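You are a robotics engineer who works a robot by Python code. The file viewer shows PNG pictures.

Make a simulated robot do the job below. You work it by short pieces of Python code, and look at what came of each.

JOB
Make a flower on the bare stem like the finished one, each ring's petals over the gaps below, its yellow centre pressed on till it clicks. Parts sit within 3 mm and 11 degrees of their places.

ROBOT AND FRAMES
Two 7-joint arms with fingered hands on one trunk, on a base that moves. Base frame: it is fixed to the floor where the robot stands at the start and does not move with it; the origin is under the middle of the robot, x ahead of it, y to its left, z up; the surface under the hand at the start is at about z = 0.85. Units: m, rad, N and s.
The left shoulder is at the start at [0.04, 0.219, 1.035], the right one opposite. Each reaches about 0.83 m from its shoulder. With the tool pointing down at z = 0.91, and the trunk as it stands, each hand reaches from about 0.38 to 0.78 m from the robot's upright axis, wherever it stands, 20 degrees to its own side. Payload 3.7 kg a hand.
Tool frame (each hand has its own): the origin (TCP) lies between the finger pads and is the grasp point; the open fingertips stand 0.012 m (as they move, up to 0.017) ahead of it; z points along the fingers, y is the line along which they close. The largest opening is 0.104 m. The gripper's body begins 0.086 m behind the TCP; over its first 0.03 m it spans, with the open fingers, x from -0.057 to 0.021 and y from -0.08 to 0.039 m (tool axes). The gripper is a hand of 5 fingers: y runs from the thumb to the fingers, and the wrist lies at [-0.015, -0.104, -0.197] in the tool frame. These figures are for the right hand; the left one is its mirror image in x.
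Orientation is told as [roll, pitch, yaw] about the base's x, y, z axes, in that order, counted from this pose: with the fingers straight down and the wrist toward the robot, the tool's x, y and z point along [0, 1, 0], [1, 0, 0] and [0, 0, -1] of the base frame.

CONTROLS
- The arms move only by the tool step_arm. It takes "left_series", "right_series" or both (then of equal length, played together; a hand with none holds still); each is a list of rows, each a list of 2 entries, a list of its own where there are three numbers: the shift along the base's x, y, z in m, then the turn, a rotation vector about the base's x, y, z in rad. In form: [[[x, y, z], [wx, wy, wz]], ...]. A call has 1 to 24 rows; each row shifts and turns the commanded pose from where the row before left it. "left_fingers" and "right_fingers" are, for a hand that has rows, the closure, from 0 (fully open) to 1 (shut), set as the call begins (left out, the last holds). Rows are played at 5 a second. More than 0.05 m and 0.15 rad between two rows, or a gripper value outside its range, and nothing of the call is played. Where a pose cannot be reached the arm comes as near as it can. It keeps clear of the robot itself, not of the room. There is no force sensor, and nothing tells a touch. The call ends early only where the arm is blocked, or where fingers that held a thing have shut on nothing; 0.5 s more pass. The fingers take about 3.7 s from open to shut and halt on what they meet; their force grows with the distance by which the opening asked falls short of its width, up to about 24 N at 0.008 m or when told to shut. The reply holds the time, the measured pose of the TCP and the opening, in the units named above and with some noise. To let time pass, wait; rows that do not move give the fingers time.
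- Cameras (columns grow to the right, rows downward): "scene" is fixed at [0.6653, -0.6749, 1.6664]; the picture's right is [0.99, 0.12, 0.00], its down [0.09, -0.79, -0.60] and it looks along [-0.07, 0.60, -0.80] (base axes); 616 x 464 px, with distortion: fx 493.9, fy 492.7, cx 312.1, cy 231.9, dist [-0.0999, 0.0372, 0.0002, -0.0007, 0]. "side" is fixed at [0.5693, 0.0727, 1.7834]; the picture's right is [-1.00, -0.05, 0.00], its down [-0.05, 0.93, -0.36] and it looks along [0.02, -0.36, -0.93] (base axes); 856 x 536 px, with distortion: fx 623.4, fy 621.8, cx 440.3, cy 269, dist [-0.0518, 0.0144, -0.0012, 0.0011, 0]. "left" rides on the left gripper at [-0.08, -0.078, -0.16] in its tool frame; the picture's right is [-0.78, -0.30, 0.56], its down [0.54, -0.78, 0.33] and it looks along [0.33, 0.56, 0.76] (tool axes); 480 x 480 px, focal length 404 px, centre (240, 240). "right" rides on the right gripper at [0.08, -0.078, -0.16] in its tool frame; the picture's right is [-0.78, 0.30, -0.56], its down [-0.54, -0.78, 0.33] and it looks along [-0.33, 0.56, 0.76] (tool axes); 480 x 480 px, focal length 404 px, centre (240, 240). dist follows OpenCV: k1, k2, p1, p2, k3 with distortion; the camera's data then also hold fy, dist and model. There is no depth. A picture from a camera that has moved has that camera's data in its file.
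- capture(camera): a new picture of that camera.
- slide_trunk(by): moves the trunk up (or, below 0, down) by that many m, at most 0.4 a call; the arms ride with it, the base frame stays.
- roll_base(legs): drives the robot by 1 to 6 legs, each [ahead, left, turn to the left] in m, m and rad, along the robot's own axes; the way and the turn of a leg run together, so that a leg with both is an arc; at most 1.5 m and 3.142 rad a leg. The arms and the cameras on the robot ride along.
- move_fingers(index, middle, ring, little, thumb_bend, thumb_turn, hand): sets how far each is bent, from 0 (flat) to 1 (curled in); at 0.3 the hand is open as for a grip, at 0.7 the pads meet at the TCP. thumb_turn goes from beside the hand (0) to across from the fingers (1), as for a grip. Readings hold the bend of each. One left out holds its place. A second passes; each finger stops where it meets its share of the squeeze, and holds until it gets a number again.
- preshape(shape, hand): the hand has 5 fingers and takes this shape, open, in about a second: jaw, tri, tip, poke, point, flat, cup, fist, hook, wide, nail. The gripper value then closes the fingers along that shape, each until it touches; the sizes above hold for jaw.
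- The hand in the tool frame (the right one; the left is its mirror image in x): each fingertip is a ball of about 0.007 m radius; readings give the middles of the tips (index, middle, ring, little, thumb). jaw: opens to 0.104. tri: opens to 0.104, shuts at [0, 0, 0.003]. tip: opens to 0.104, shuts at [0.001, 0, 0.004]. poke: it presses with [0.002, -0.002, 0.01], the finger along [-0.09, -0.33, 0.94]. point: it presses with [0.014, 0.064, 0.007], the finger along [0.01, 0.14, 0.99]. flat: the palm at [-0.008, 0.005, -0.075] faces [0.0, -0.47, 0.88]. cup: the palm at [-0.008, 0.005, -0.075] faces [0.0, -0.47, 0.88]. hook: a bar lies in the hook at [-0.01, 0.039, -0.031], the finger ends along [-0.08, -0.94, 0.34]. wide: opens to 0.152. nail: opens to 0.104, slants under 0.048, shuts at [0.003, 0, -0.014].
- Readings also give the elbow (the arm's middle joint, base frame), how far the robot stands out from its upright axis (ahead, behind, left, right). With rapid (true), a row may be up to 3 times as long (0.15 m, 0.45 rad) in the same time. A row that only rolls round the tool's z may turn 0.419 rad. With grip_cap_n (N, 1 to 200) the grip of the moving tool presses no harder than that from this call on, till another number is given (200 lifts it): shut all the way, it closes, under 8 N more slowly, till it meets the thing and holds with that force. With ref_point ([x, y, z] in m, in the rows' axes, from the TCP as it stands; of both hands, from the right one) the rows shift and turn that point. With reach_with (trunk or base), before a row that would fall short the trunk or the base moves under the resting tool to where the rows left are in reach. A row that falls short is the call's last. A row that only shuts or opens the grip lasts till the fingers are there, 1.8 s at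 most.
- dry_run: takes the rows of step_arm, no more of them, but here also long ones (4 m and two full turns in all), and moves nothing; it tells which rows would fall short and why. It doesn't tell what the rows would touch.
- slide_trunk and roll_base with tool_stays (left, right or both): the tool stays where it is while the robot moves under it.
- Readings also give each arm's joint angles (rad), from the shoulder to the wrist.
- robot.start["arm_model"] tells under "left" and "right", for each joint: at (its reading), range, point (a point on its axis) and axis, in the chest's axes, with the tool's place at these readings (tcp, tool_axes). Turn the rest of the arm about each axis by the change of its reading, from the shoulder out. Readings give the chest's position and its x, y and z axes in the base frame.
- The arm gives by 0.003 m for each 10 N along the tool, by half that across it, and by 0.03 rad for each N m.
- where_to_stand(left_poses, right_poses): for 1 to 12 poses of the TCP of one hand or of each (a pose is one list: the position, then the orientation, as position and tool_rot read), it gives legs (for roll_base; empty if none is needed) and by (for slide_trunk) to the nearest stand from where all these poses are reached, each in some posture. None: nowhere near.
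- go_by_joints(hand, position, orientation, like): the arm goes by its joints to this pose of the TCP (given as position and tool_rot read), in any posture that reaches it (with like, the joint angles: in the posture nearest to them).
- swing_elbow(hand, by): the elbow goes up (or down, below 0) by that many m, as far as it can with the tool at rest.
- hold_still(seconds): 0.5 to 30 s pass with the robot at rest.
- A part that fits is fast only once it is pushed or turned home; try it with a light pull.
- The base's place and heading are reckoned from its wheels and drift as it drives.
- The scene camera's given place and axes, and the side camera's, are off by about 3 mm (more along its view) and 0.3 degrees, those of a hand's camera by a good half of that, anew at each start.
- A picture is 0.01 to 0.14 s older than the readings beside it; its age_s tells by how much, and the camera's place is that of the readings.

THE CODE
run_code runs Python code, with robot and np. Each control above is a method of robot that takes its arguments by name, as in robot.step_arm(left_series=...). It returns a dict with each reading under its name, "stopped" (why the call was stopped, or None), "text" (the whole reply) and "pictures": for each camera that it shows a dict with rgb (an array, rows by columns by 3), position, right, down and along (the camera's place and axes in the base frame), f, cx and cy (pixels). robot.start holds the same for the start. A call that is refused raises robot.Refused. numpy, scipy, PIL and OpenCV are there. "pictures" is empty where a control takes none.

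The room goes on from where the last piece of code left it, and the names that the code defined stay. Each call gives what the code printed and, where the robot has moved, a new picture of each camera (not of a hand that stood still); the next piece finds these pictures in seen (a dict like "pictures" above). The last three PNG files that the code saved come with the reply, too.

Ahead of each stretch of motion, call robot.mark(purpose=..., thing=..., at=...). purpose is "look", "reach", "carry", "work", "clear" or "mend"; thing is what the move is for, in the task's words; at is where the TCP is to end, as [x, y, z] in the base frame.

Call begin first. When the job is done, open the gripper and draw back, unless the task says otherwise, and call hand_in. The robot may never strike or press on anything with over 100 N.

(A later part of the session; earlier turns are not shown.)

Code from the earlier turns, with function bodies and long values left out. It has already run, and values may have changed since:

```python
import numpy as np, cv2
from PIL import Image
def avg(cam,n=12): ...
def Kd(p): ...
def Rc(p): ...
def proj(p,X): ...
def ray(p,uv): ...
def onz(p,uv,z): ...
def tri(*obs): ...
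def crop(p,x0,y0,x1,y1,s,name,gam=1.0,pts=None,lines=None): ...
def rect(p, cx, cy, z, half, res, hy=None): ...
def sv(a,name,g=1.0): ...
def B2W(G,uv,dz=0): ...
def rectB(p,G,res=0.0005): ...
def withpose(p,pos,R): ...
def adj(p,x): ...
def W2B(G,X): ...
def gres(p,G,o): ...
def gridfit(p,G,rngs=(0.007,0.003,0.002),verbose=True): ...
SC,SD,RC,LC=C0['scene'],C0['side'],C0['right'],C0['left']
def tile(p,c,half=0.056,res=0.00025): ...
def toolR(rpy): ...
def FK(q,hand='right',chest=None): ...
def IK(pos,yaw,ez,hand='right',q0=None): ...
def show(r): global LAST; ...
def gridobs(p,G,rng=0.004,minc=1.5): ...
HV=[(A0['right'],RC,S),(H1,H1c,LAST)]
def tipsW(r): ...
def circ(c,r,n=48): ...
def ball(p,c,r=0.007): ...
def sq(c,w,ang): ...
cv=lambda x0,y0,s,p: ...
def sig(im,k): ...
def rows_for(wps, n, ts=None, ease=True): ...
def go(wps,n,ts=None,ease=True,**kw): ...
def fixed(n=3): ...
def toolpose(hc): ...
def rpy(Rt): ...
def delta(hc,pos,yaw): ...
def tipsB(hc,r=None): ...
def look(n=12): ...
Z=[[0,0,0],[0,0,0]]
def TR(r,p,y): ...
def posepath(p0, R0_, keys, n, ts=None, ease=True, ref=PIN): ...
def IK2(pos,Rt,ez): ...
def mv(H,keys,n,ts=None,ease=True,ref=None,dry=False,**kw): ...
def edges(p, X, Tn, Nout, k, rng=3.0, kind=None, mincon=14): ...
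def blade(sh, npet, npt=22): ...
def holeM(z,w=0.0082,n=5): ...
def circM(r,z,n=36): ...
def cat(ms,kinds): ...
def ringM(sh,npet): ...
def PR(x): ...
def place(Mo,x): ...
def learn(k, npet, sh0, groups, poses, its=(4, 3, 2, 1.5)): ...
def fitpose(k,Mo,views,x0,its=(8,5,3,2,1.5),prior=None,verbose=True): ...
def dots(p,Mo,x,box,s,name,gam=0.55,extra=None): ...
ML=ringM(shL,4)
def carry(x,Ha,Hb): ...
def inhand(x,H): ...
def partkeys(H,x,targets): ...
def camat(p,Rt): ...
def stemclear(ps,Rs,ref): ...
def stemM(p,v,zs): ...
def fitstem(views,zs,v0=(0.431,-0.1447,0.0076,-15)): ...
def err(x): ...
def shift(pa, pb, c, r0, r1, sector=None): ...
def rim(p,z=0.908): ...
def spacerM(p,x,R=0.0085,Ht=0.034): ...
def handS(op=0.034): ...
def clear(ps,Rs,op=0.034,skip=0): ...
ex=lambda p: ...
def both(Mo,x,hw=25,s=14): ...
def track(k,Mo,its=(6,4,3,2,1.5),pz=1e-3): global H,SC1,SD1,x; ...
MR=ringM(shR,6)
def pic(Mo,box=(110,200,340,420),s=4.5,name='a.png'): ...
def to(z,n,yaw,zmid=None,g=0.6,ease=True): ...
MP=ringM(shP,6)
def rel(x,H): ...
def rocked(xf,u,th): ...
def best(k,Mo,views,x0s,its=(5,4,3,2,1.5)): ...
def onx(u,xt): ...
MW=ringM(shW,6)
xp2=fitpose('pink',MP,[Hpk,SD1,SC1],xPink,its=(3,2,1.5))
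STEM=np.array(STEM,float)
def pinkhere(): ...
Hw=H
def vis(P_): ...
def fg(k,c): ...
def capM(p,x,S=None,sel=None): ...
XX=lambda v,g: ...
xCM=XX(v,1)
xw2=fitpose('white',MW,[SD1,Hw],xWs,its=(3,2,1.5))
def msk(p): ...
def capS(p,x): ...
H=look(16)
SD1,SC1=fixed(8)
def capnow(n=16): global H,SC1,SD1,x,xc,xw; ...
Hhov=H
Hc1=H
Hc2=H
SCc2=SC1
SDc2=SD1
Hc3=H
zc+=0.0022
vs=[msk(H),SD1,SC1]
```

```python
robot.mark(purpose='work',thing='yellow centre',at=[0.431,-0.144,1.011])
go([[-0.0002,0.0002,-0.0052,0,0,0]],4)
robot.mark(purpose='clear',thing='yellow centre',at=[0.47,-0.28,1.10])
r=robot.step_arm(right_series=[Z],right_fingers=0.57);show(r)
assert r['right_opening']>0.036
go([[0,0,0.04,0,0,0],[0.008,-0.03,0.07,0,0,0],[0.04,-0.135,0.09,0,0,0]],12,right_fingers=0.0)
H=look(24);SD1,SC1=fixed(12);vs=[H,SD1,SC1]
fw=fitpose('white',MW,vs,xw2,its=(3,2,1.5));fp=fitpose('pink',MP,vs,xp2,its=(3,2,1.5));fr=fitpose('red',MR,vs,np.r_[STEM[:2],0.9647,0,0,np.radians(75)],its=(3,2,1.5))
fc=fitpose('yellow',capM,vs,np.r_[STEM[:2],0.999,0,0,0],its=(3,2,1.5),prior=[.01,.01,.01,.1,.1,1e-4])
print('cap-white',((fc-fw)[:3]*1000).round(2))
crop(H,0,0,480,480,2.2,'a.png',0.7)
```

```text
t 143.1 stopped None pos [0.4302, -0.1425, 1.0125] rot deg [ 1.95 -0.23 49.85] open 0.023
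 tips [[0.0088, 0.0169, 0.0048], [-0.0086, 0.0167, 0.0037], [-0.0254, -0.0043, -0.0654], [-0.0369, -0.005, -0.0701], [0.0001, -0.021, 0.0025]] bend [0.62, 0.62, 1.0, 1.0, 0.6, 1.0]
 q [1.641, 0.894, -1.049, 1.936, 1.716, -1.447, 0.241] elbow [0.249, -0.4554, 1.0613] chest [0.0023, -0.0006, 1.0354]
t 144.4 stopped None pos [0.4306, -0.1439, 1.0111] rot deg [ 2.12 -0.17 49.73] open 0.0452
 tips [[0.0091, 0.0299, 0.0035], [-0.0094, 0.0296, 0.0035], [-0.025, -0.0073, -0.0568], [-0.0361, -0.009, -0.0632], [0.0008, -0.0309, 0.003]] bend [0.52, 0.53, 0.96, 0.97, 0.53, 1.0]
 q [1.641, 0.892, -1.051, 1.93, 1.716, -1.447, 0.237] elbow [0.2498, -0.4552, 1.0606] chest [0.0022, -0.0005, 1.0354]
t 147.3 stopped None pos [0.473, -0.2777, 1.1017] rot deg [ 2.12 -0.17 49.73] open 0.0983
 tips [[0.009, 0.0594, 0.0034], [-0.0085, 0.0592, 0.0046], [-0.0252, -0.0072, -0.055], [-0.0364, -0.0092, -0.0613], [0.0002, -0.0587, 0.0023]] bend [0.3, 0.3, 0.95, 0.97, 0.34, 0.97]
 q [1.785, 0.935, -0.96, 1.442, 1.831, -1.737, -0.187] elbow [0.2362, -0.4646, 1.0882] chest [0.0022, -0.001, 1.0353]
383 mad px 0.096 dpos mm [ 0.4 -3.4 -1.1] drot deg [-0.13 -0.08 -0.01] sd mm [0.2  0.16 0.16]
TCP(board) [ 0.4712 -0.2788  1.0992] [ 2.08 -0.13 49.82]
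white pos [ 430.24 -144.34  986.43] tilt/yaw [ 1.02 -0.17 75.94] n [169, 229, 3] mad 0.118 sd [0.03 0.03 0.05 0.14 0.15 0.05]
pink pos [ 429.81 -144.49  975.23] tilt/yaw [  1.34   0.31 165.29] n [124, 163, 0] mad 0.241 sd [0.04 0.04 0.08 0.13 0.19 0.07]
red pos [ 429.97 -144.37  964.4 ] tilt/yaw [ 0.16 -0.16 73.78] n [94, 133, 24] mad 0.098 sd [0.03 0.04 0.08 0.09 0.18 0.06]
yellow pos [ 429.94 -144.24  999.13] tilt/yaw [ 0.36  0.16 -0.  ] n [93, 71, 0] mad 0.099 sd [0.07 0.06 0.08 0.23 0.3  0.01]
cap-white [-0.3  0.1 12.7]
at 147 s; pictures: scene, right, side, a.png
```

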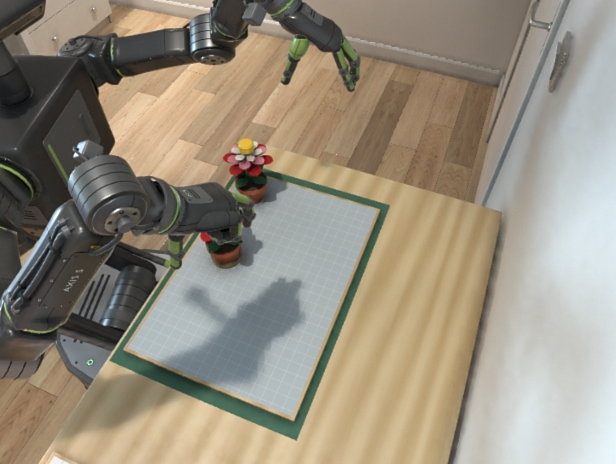

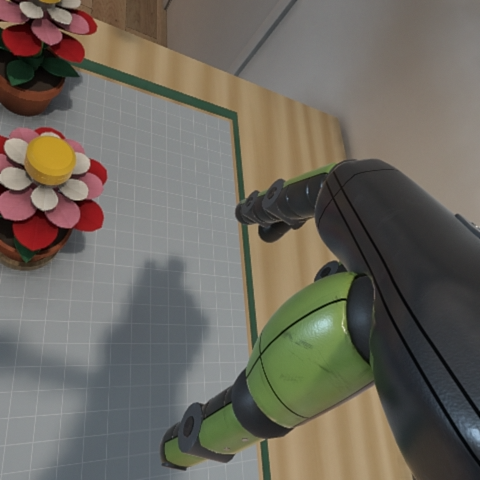

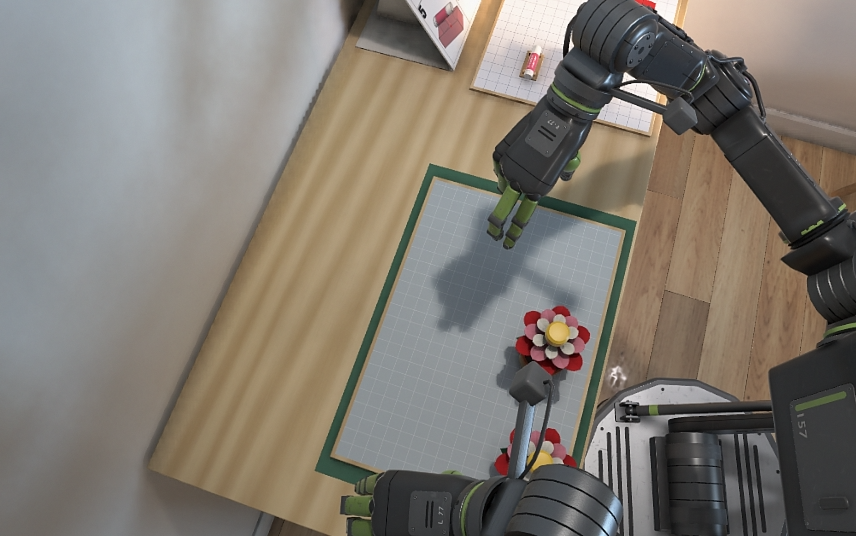

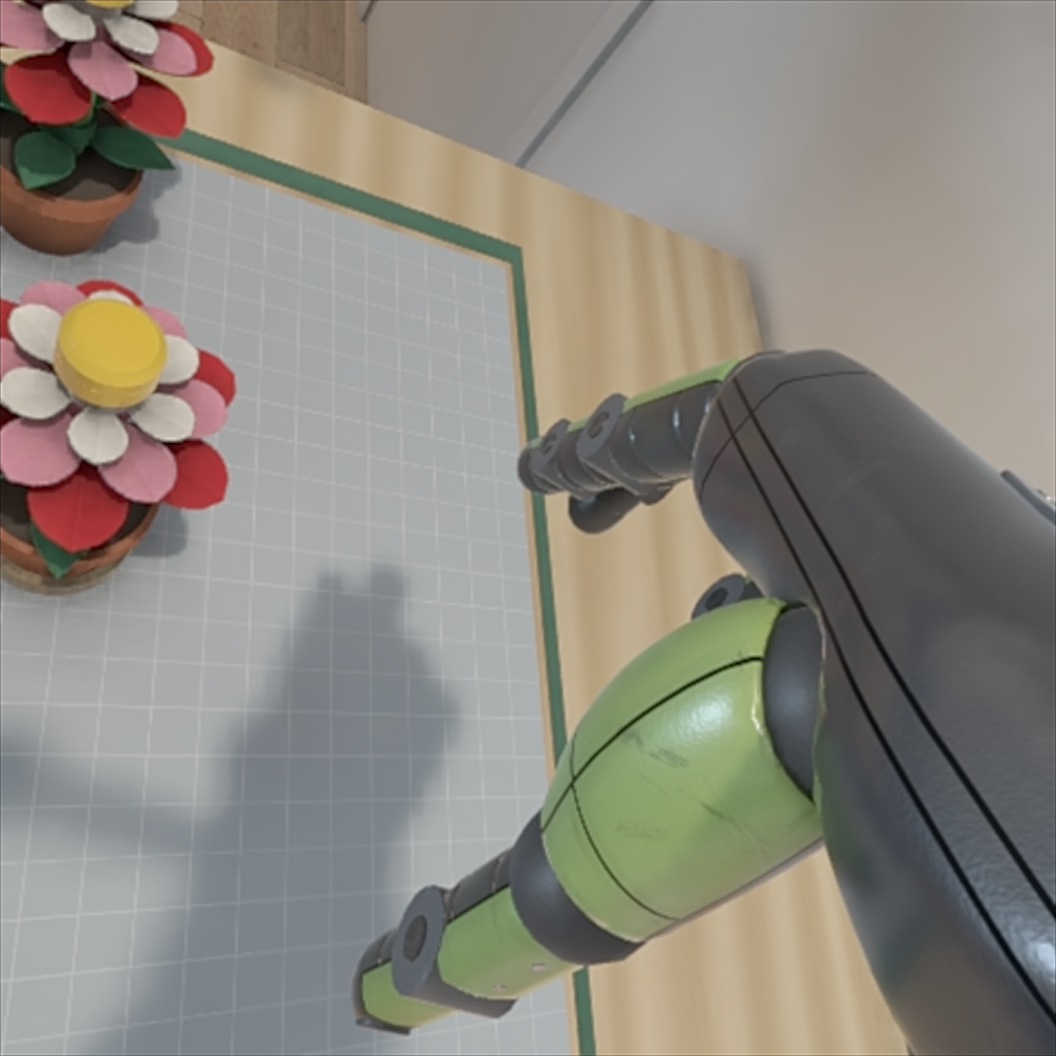

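```python
GM=[HV[i][1] for i in(33,50,53,58,62)]+[H,Hhov,SC1]
print('MODEL')
def bestall(k,Mo,views,x0s):
    out=[]
    for x0 in x0s:
        xx=fitpose(k,Mo,views,x0,its=(5,4,3,2,1.5),verbose=False,prior=[.003,.003,.01,.03,.03,.5]);c=0
        for p in views:
            e,n,ok=edges(p,*place(Mo,xx),k,1.5,Mo[3]);c+=int((ok&(np.abs(((proj(p,place(Mo,xx)[0])-e)*n).sum(1))<0.5)).sum())
        out.append((c,xx))
    return fitpose(k,Mo,views,max(out,key=lambda o:o[0])[1],its=(2,1.5))
for k,Mo,z_,ys in(('leaves',ML,0.9195,(2,24,47,69)),('red',MR,0.9647,(2,32)),('pink',MP,0.9757,(2,32)),('white',MW,0.9867,(2,32))):
    bestall(k,Mo,GM,[np.r_[xCM[:2],z_,0,0,np.radians(y)] for y in ys])
print('NEW leaves');bestall('leaves',ML,[Hw,Hhov,H,SCc2],[np.r_[STEM[:2],0.9195,0,0,np.radians(y)] for y in(-15,8,30,52)])
Image.fromarray(np.hstack([crop(SD,320,140,660,500,2.5,None),crop(SD1,320,140,660,500,2.5,None)])).save('b.png')
```

```text
MODEL
leaves pos [452.14  17.21 919.93] tilt/yaw [ 0.69  0.16 62.33] n [98, 62, 70, 92, 83, 80, 97, 56] mad 0.309 sd [0.06 0.08 0.11 0.12 0.1  0.07]
red pos [452.29  17.   965.18] tilt/yaw [ 0.68 -0.32  2.25] n [153, 143, 141, 151, 147, 94, 150, 130] mad 0.217 sd [0.03 0.06 0.06 0.03 0.03 0.03]
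pink pos [452.01  16.49 977.08] tilt/yaw [ 1.56 -0.71 32.16] n [147, 148, 152, 155, 152, 88, 151, 130] mad 0.31 sd [0.04 0.06 0.06 0.05 0.06 0.05]
white pos [452.34  17.02 987.46] tilt/yaw [ 1.01 -0.39  2.14] n [199, 196, 199, 187, 197, 90, 192, 186] mad 0.23 sd [0.03 0.05 0.05 0.04 0.05 0.05]
NEW leaves
leaves pos [ 429.19 -144.47  920.51] tilt/yaw [  1.71   1.04 -15.05] n [49, 51, 24, 45] mad 0.236 sd [0.17 0.08 0.29 0.38 0.6  0.13]
at 147 s; pictures: b.png
```

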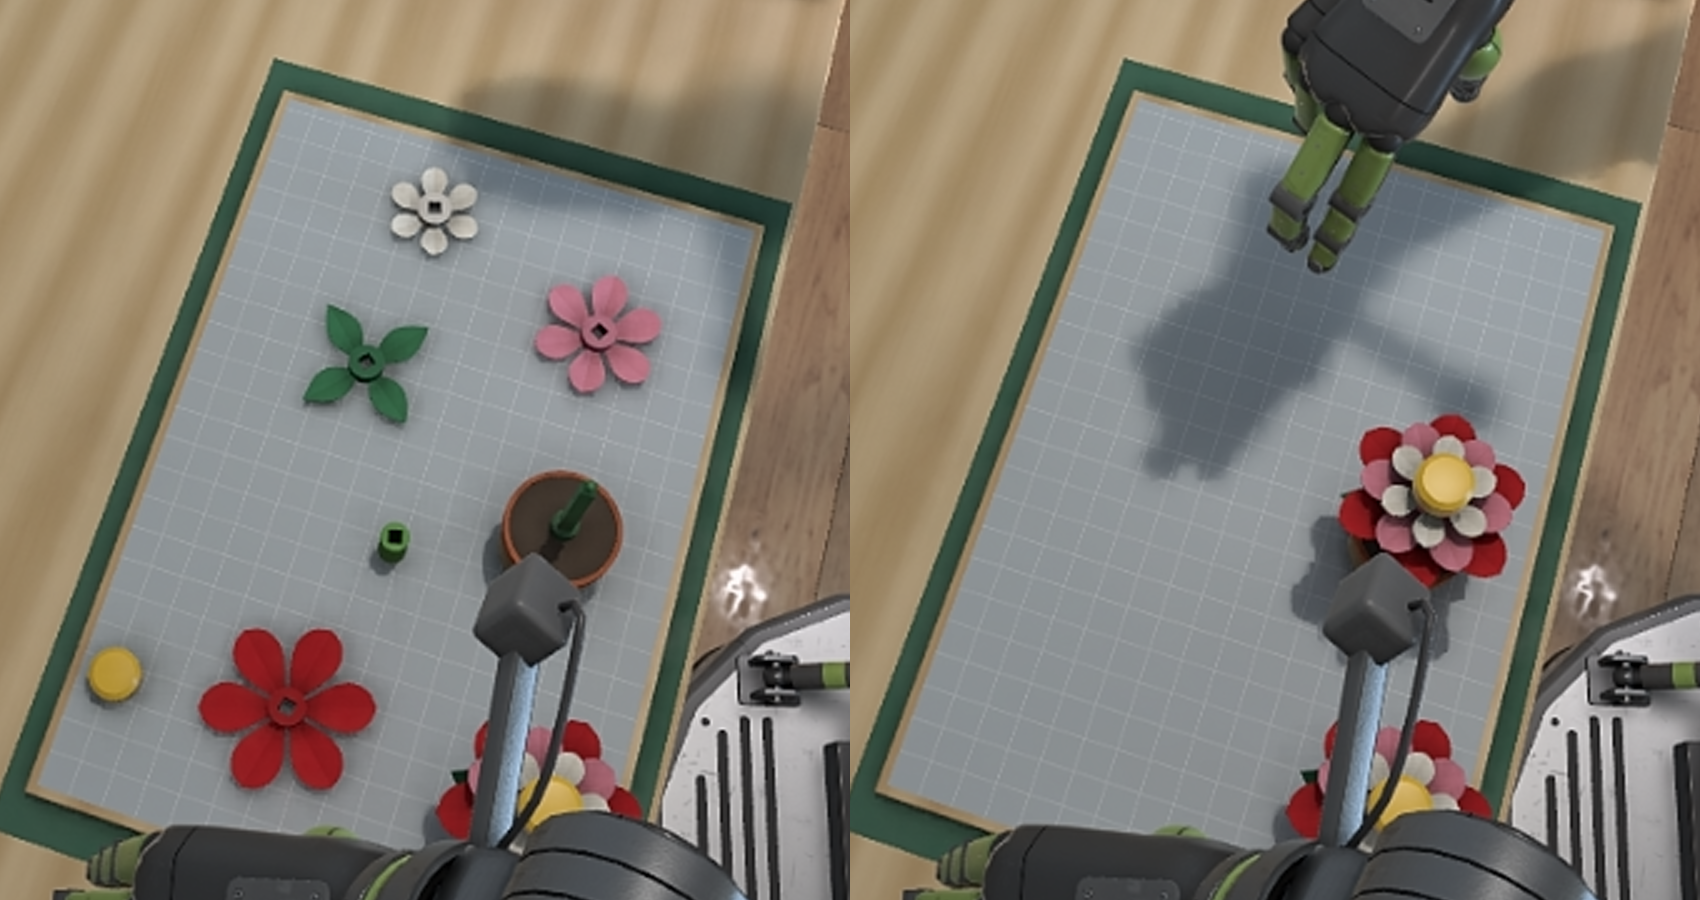

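Request:
hand_in()

```text
Handed in.
```

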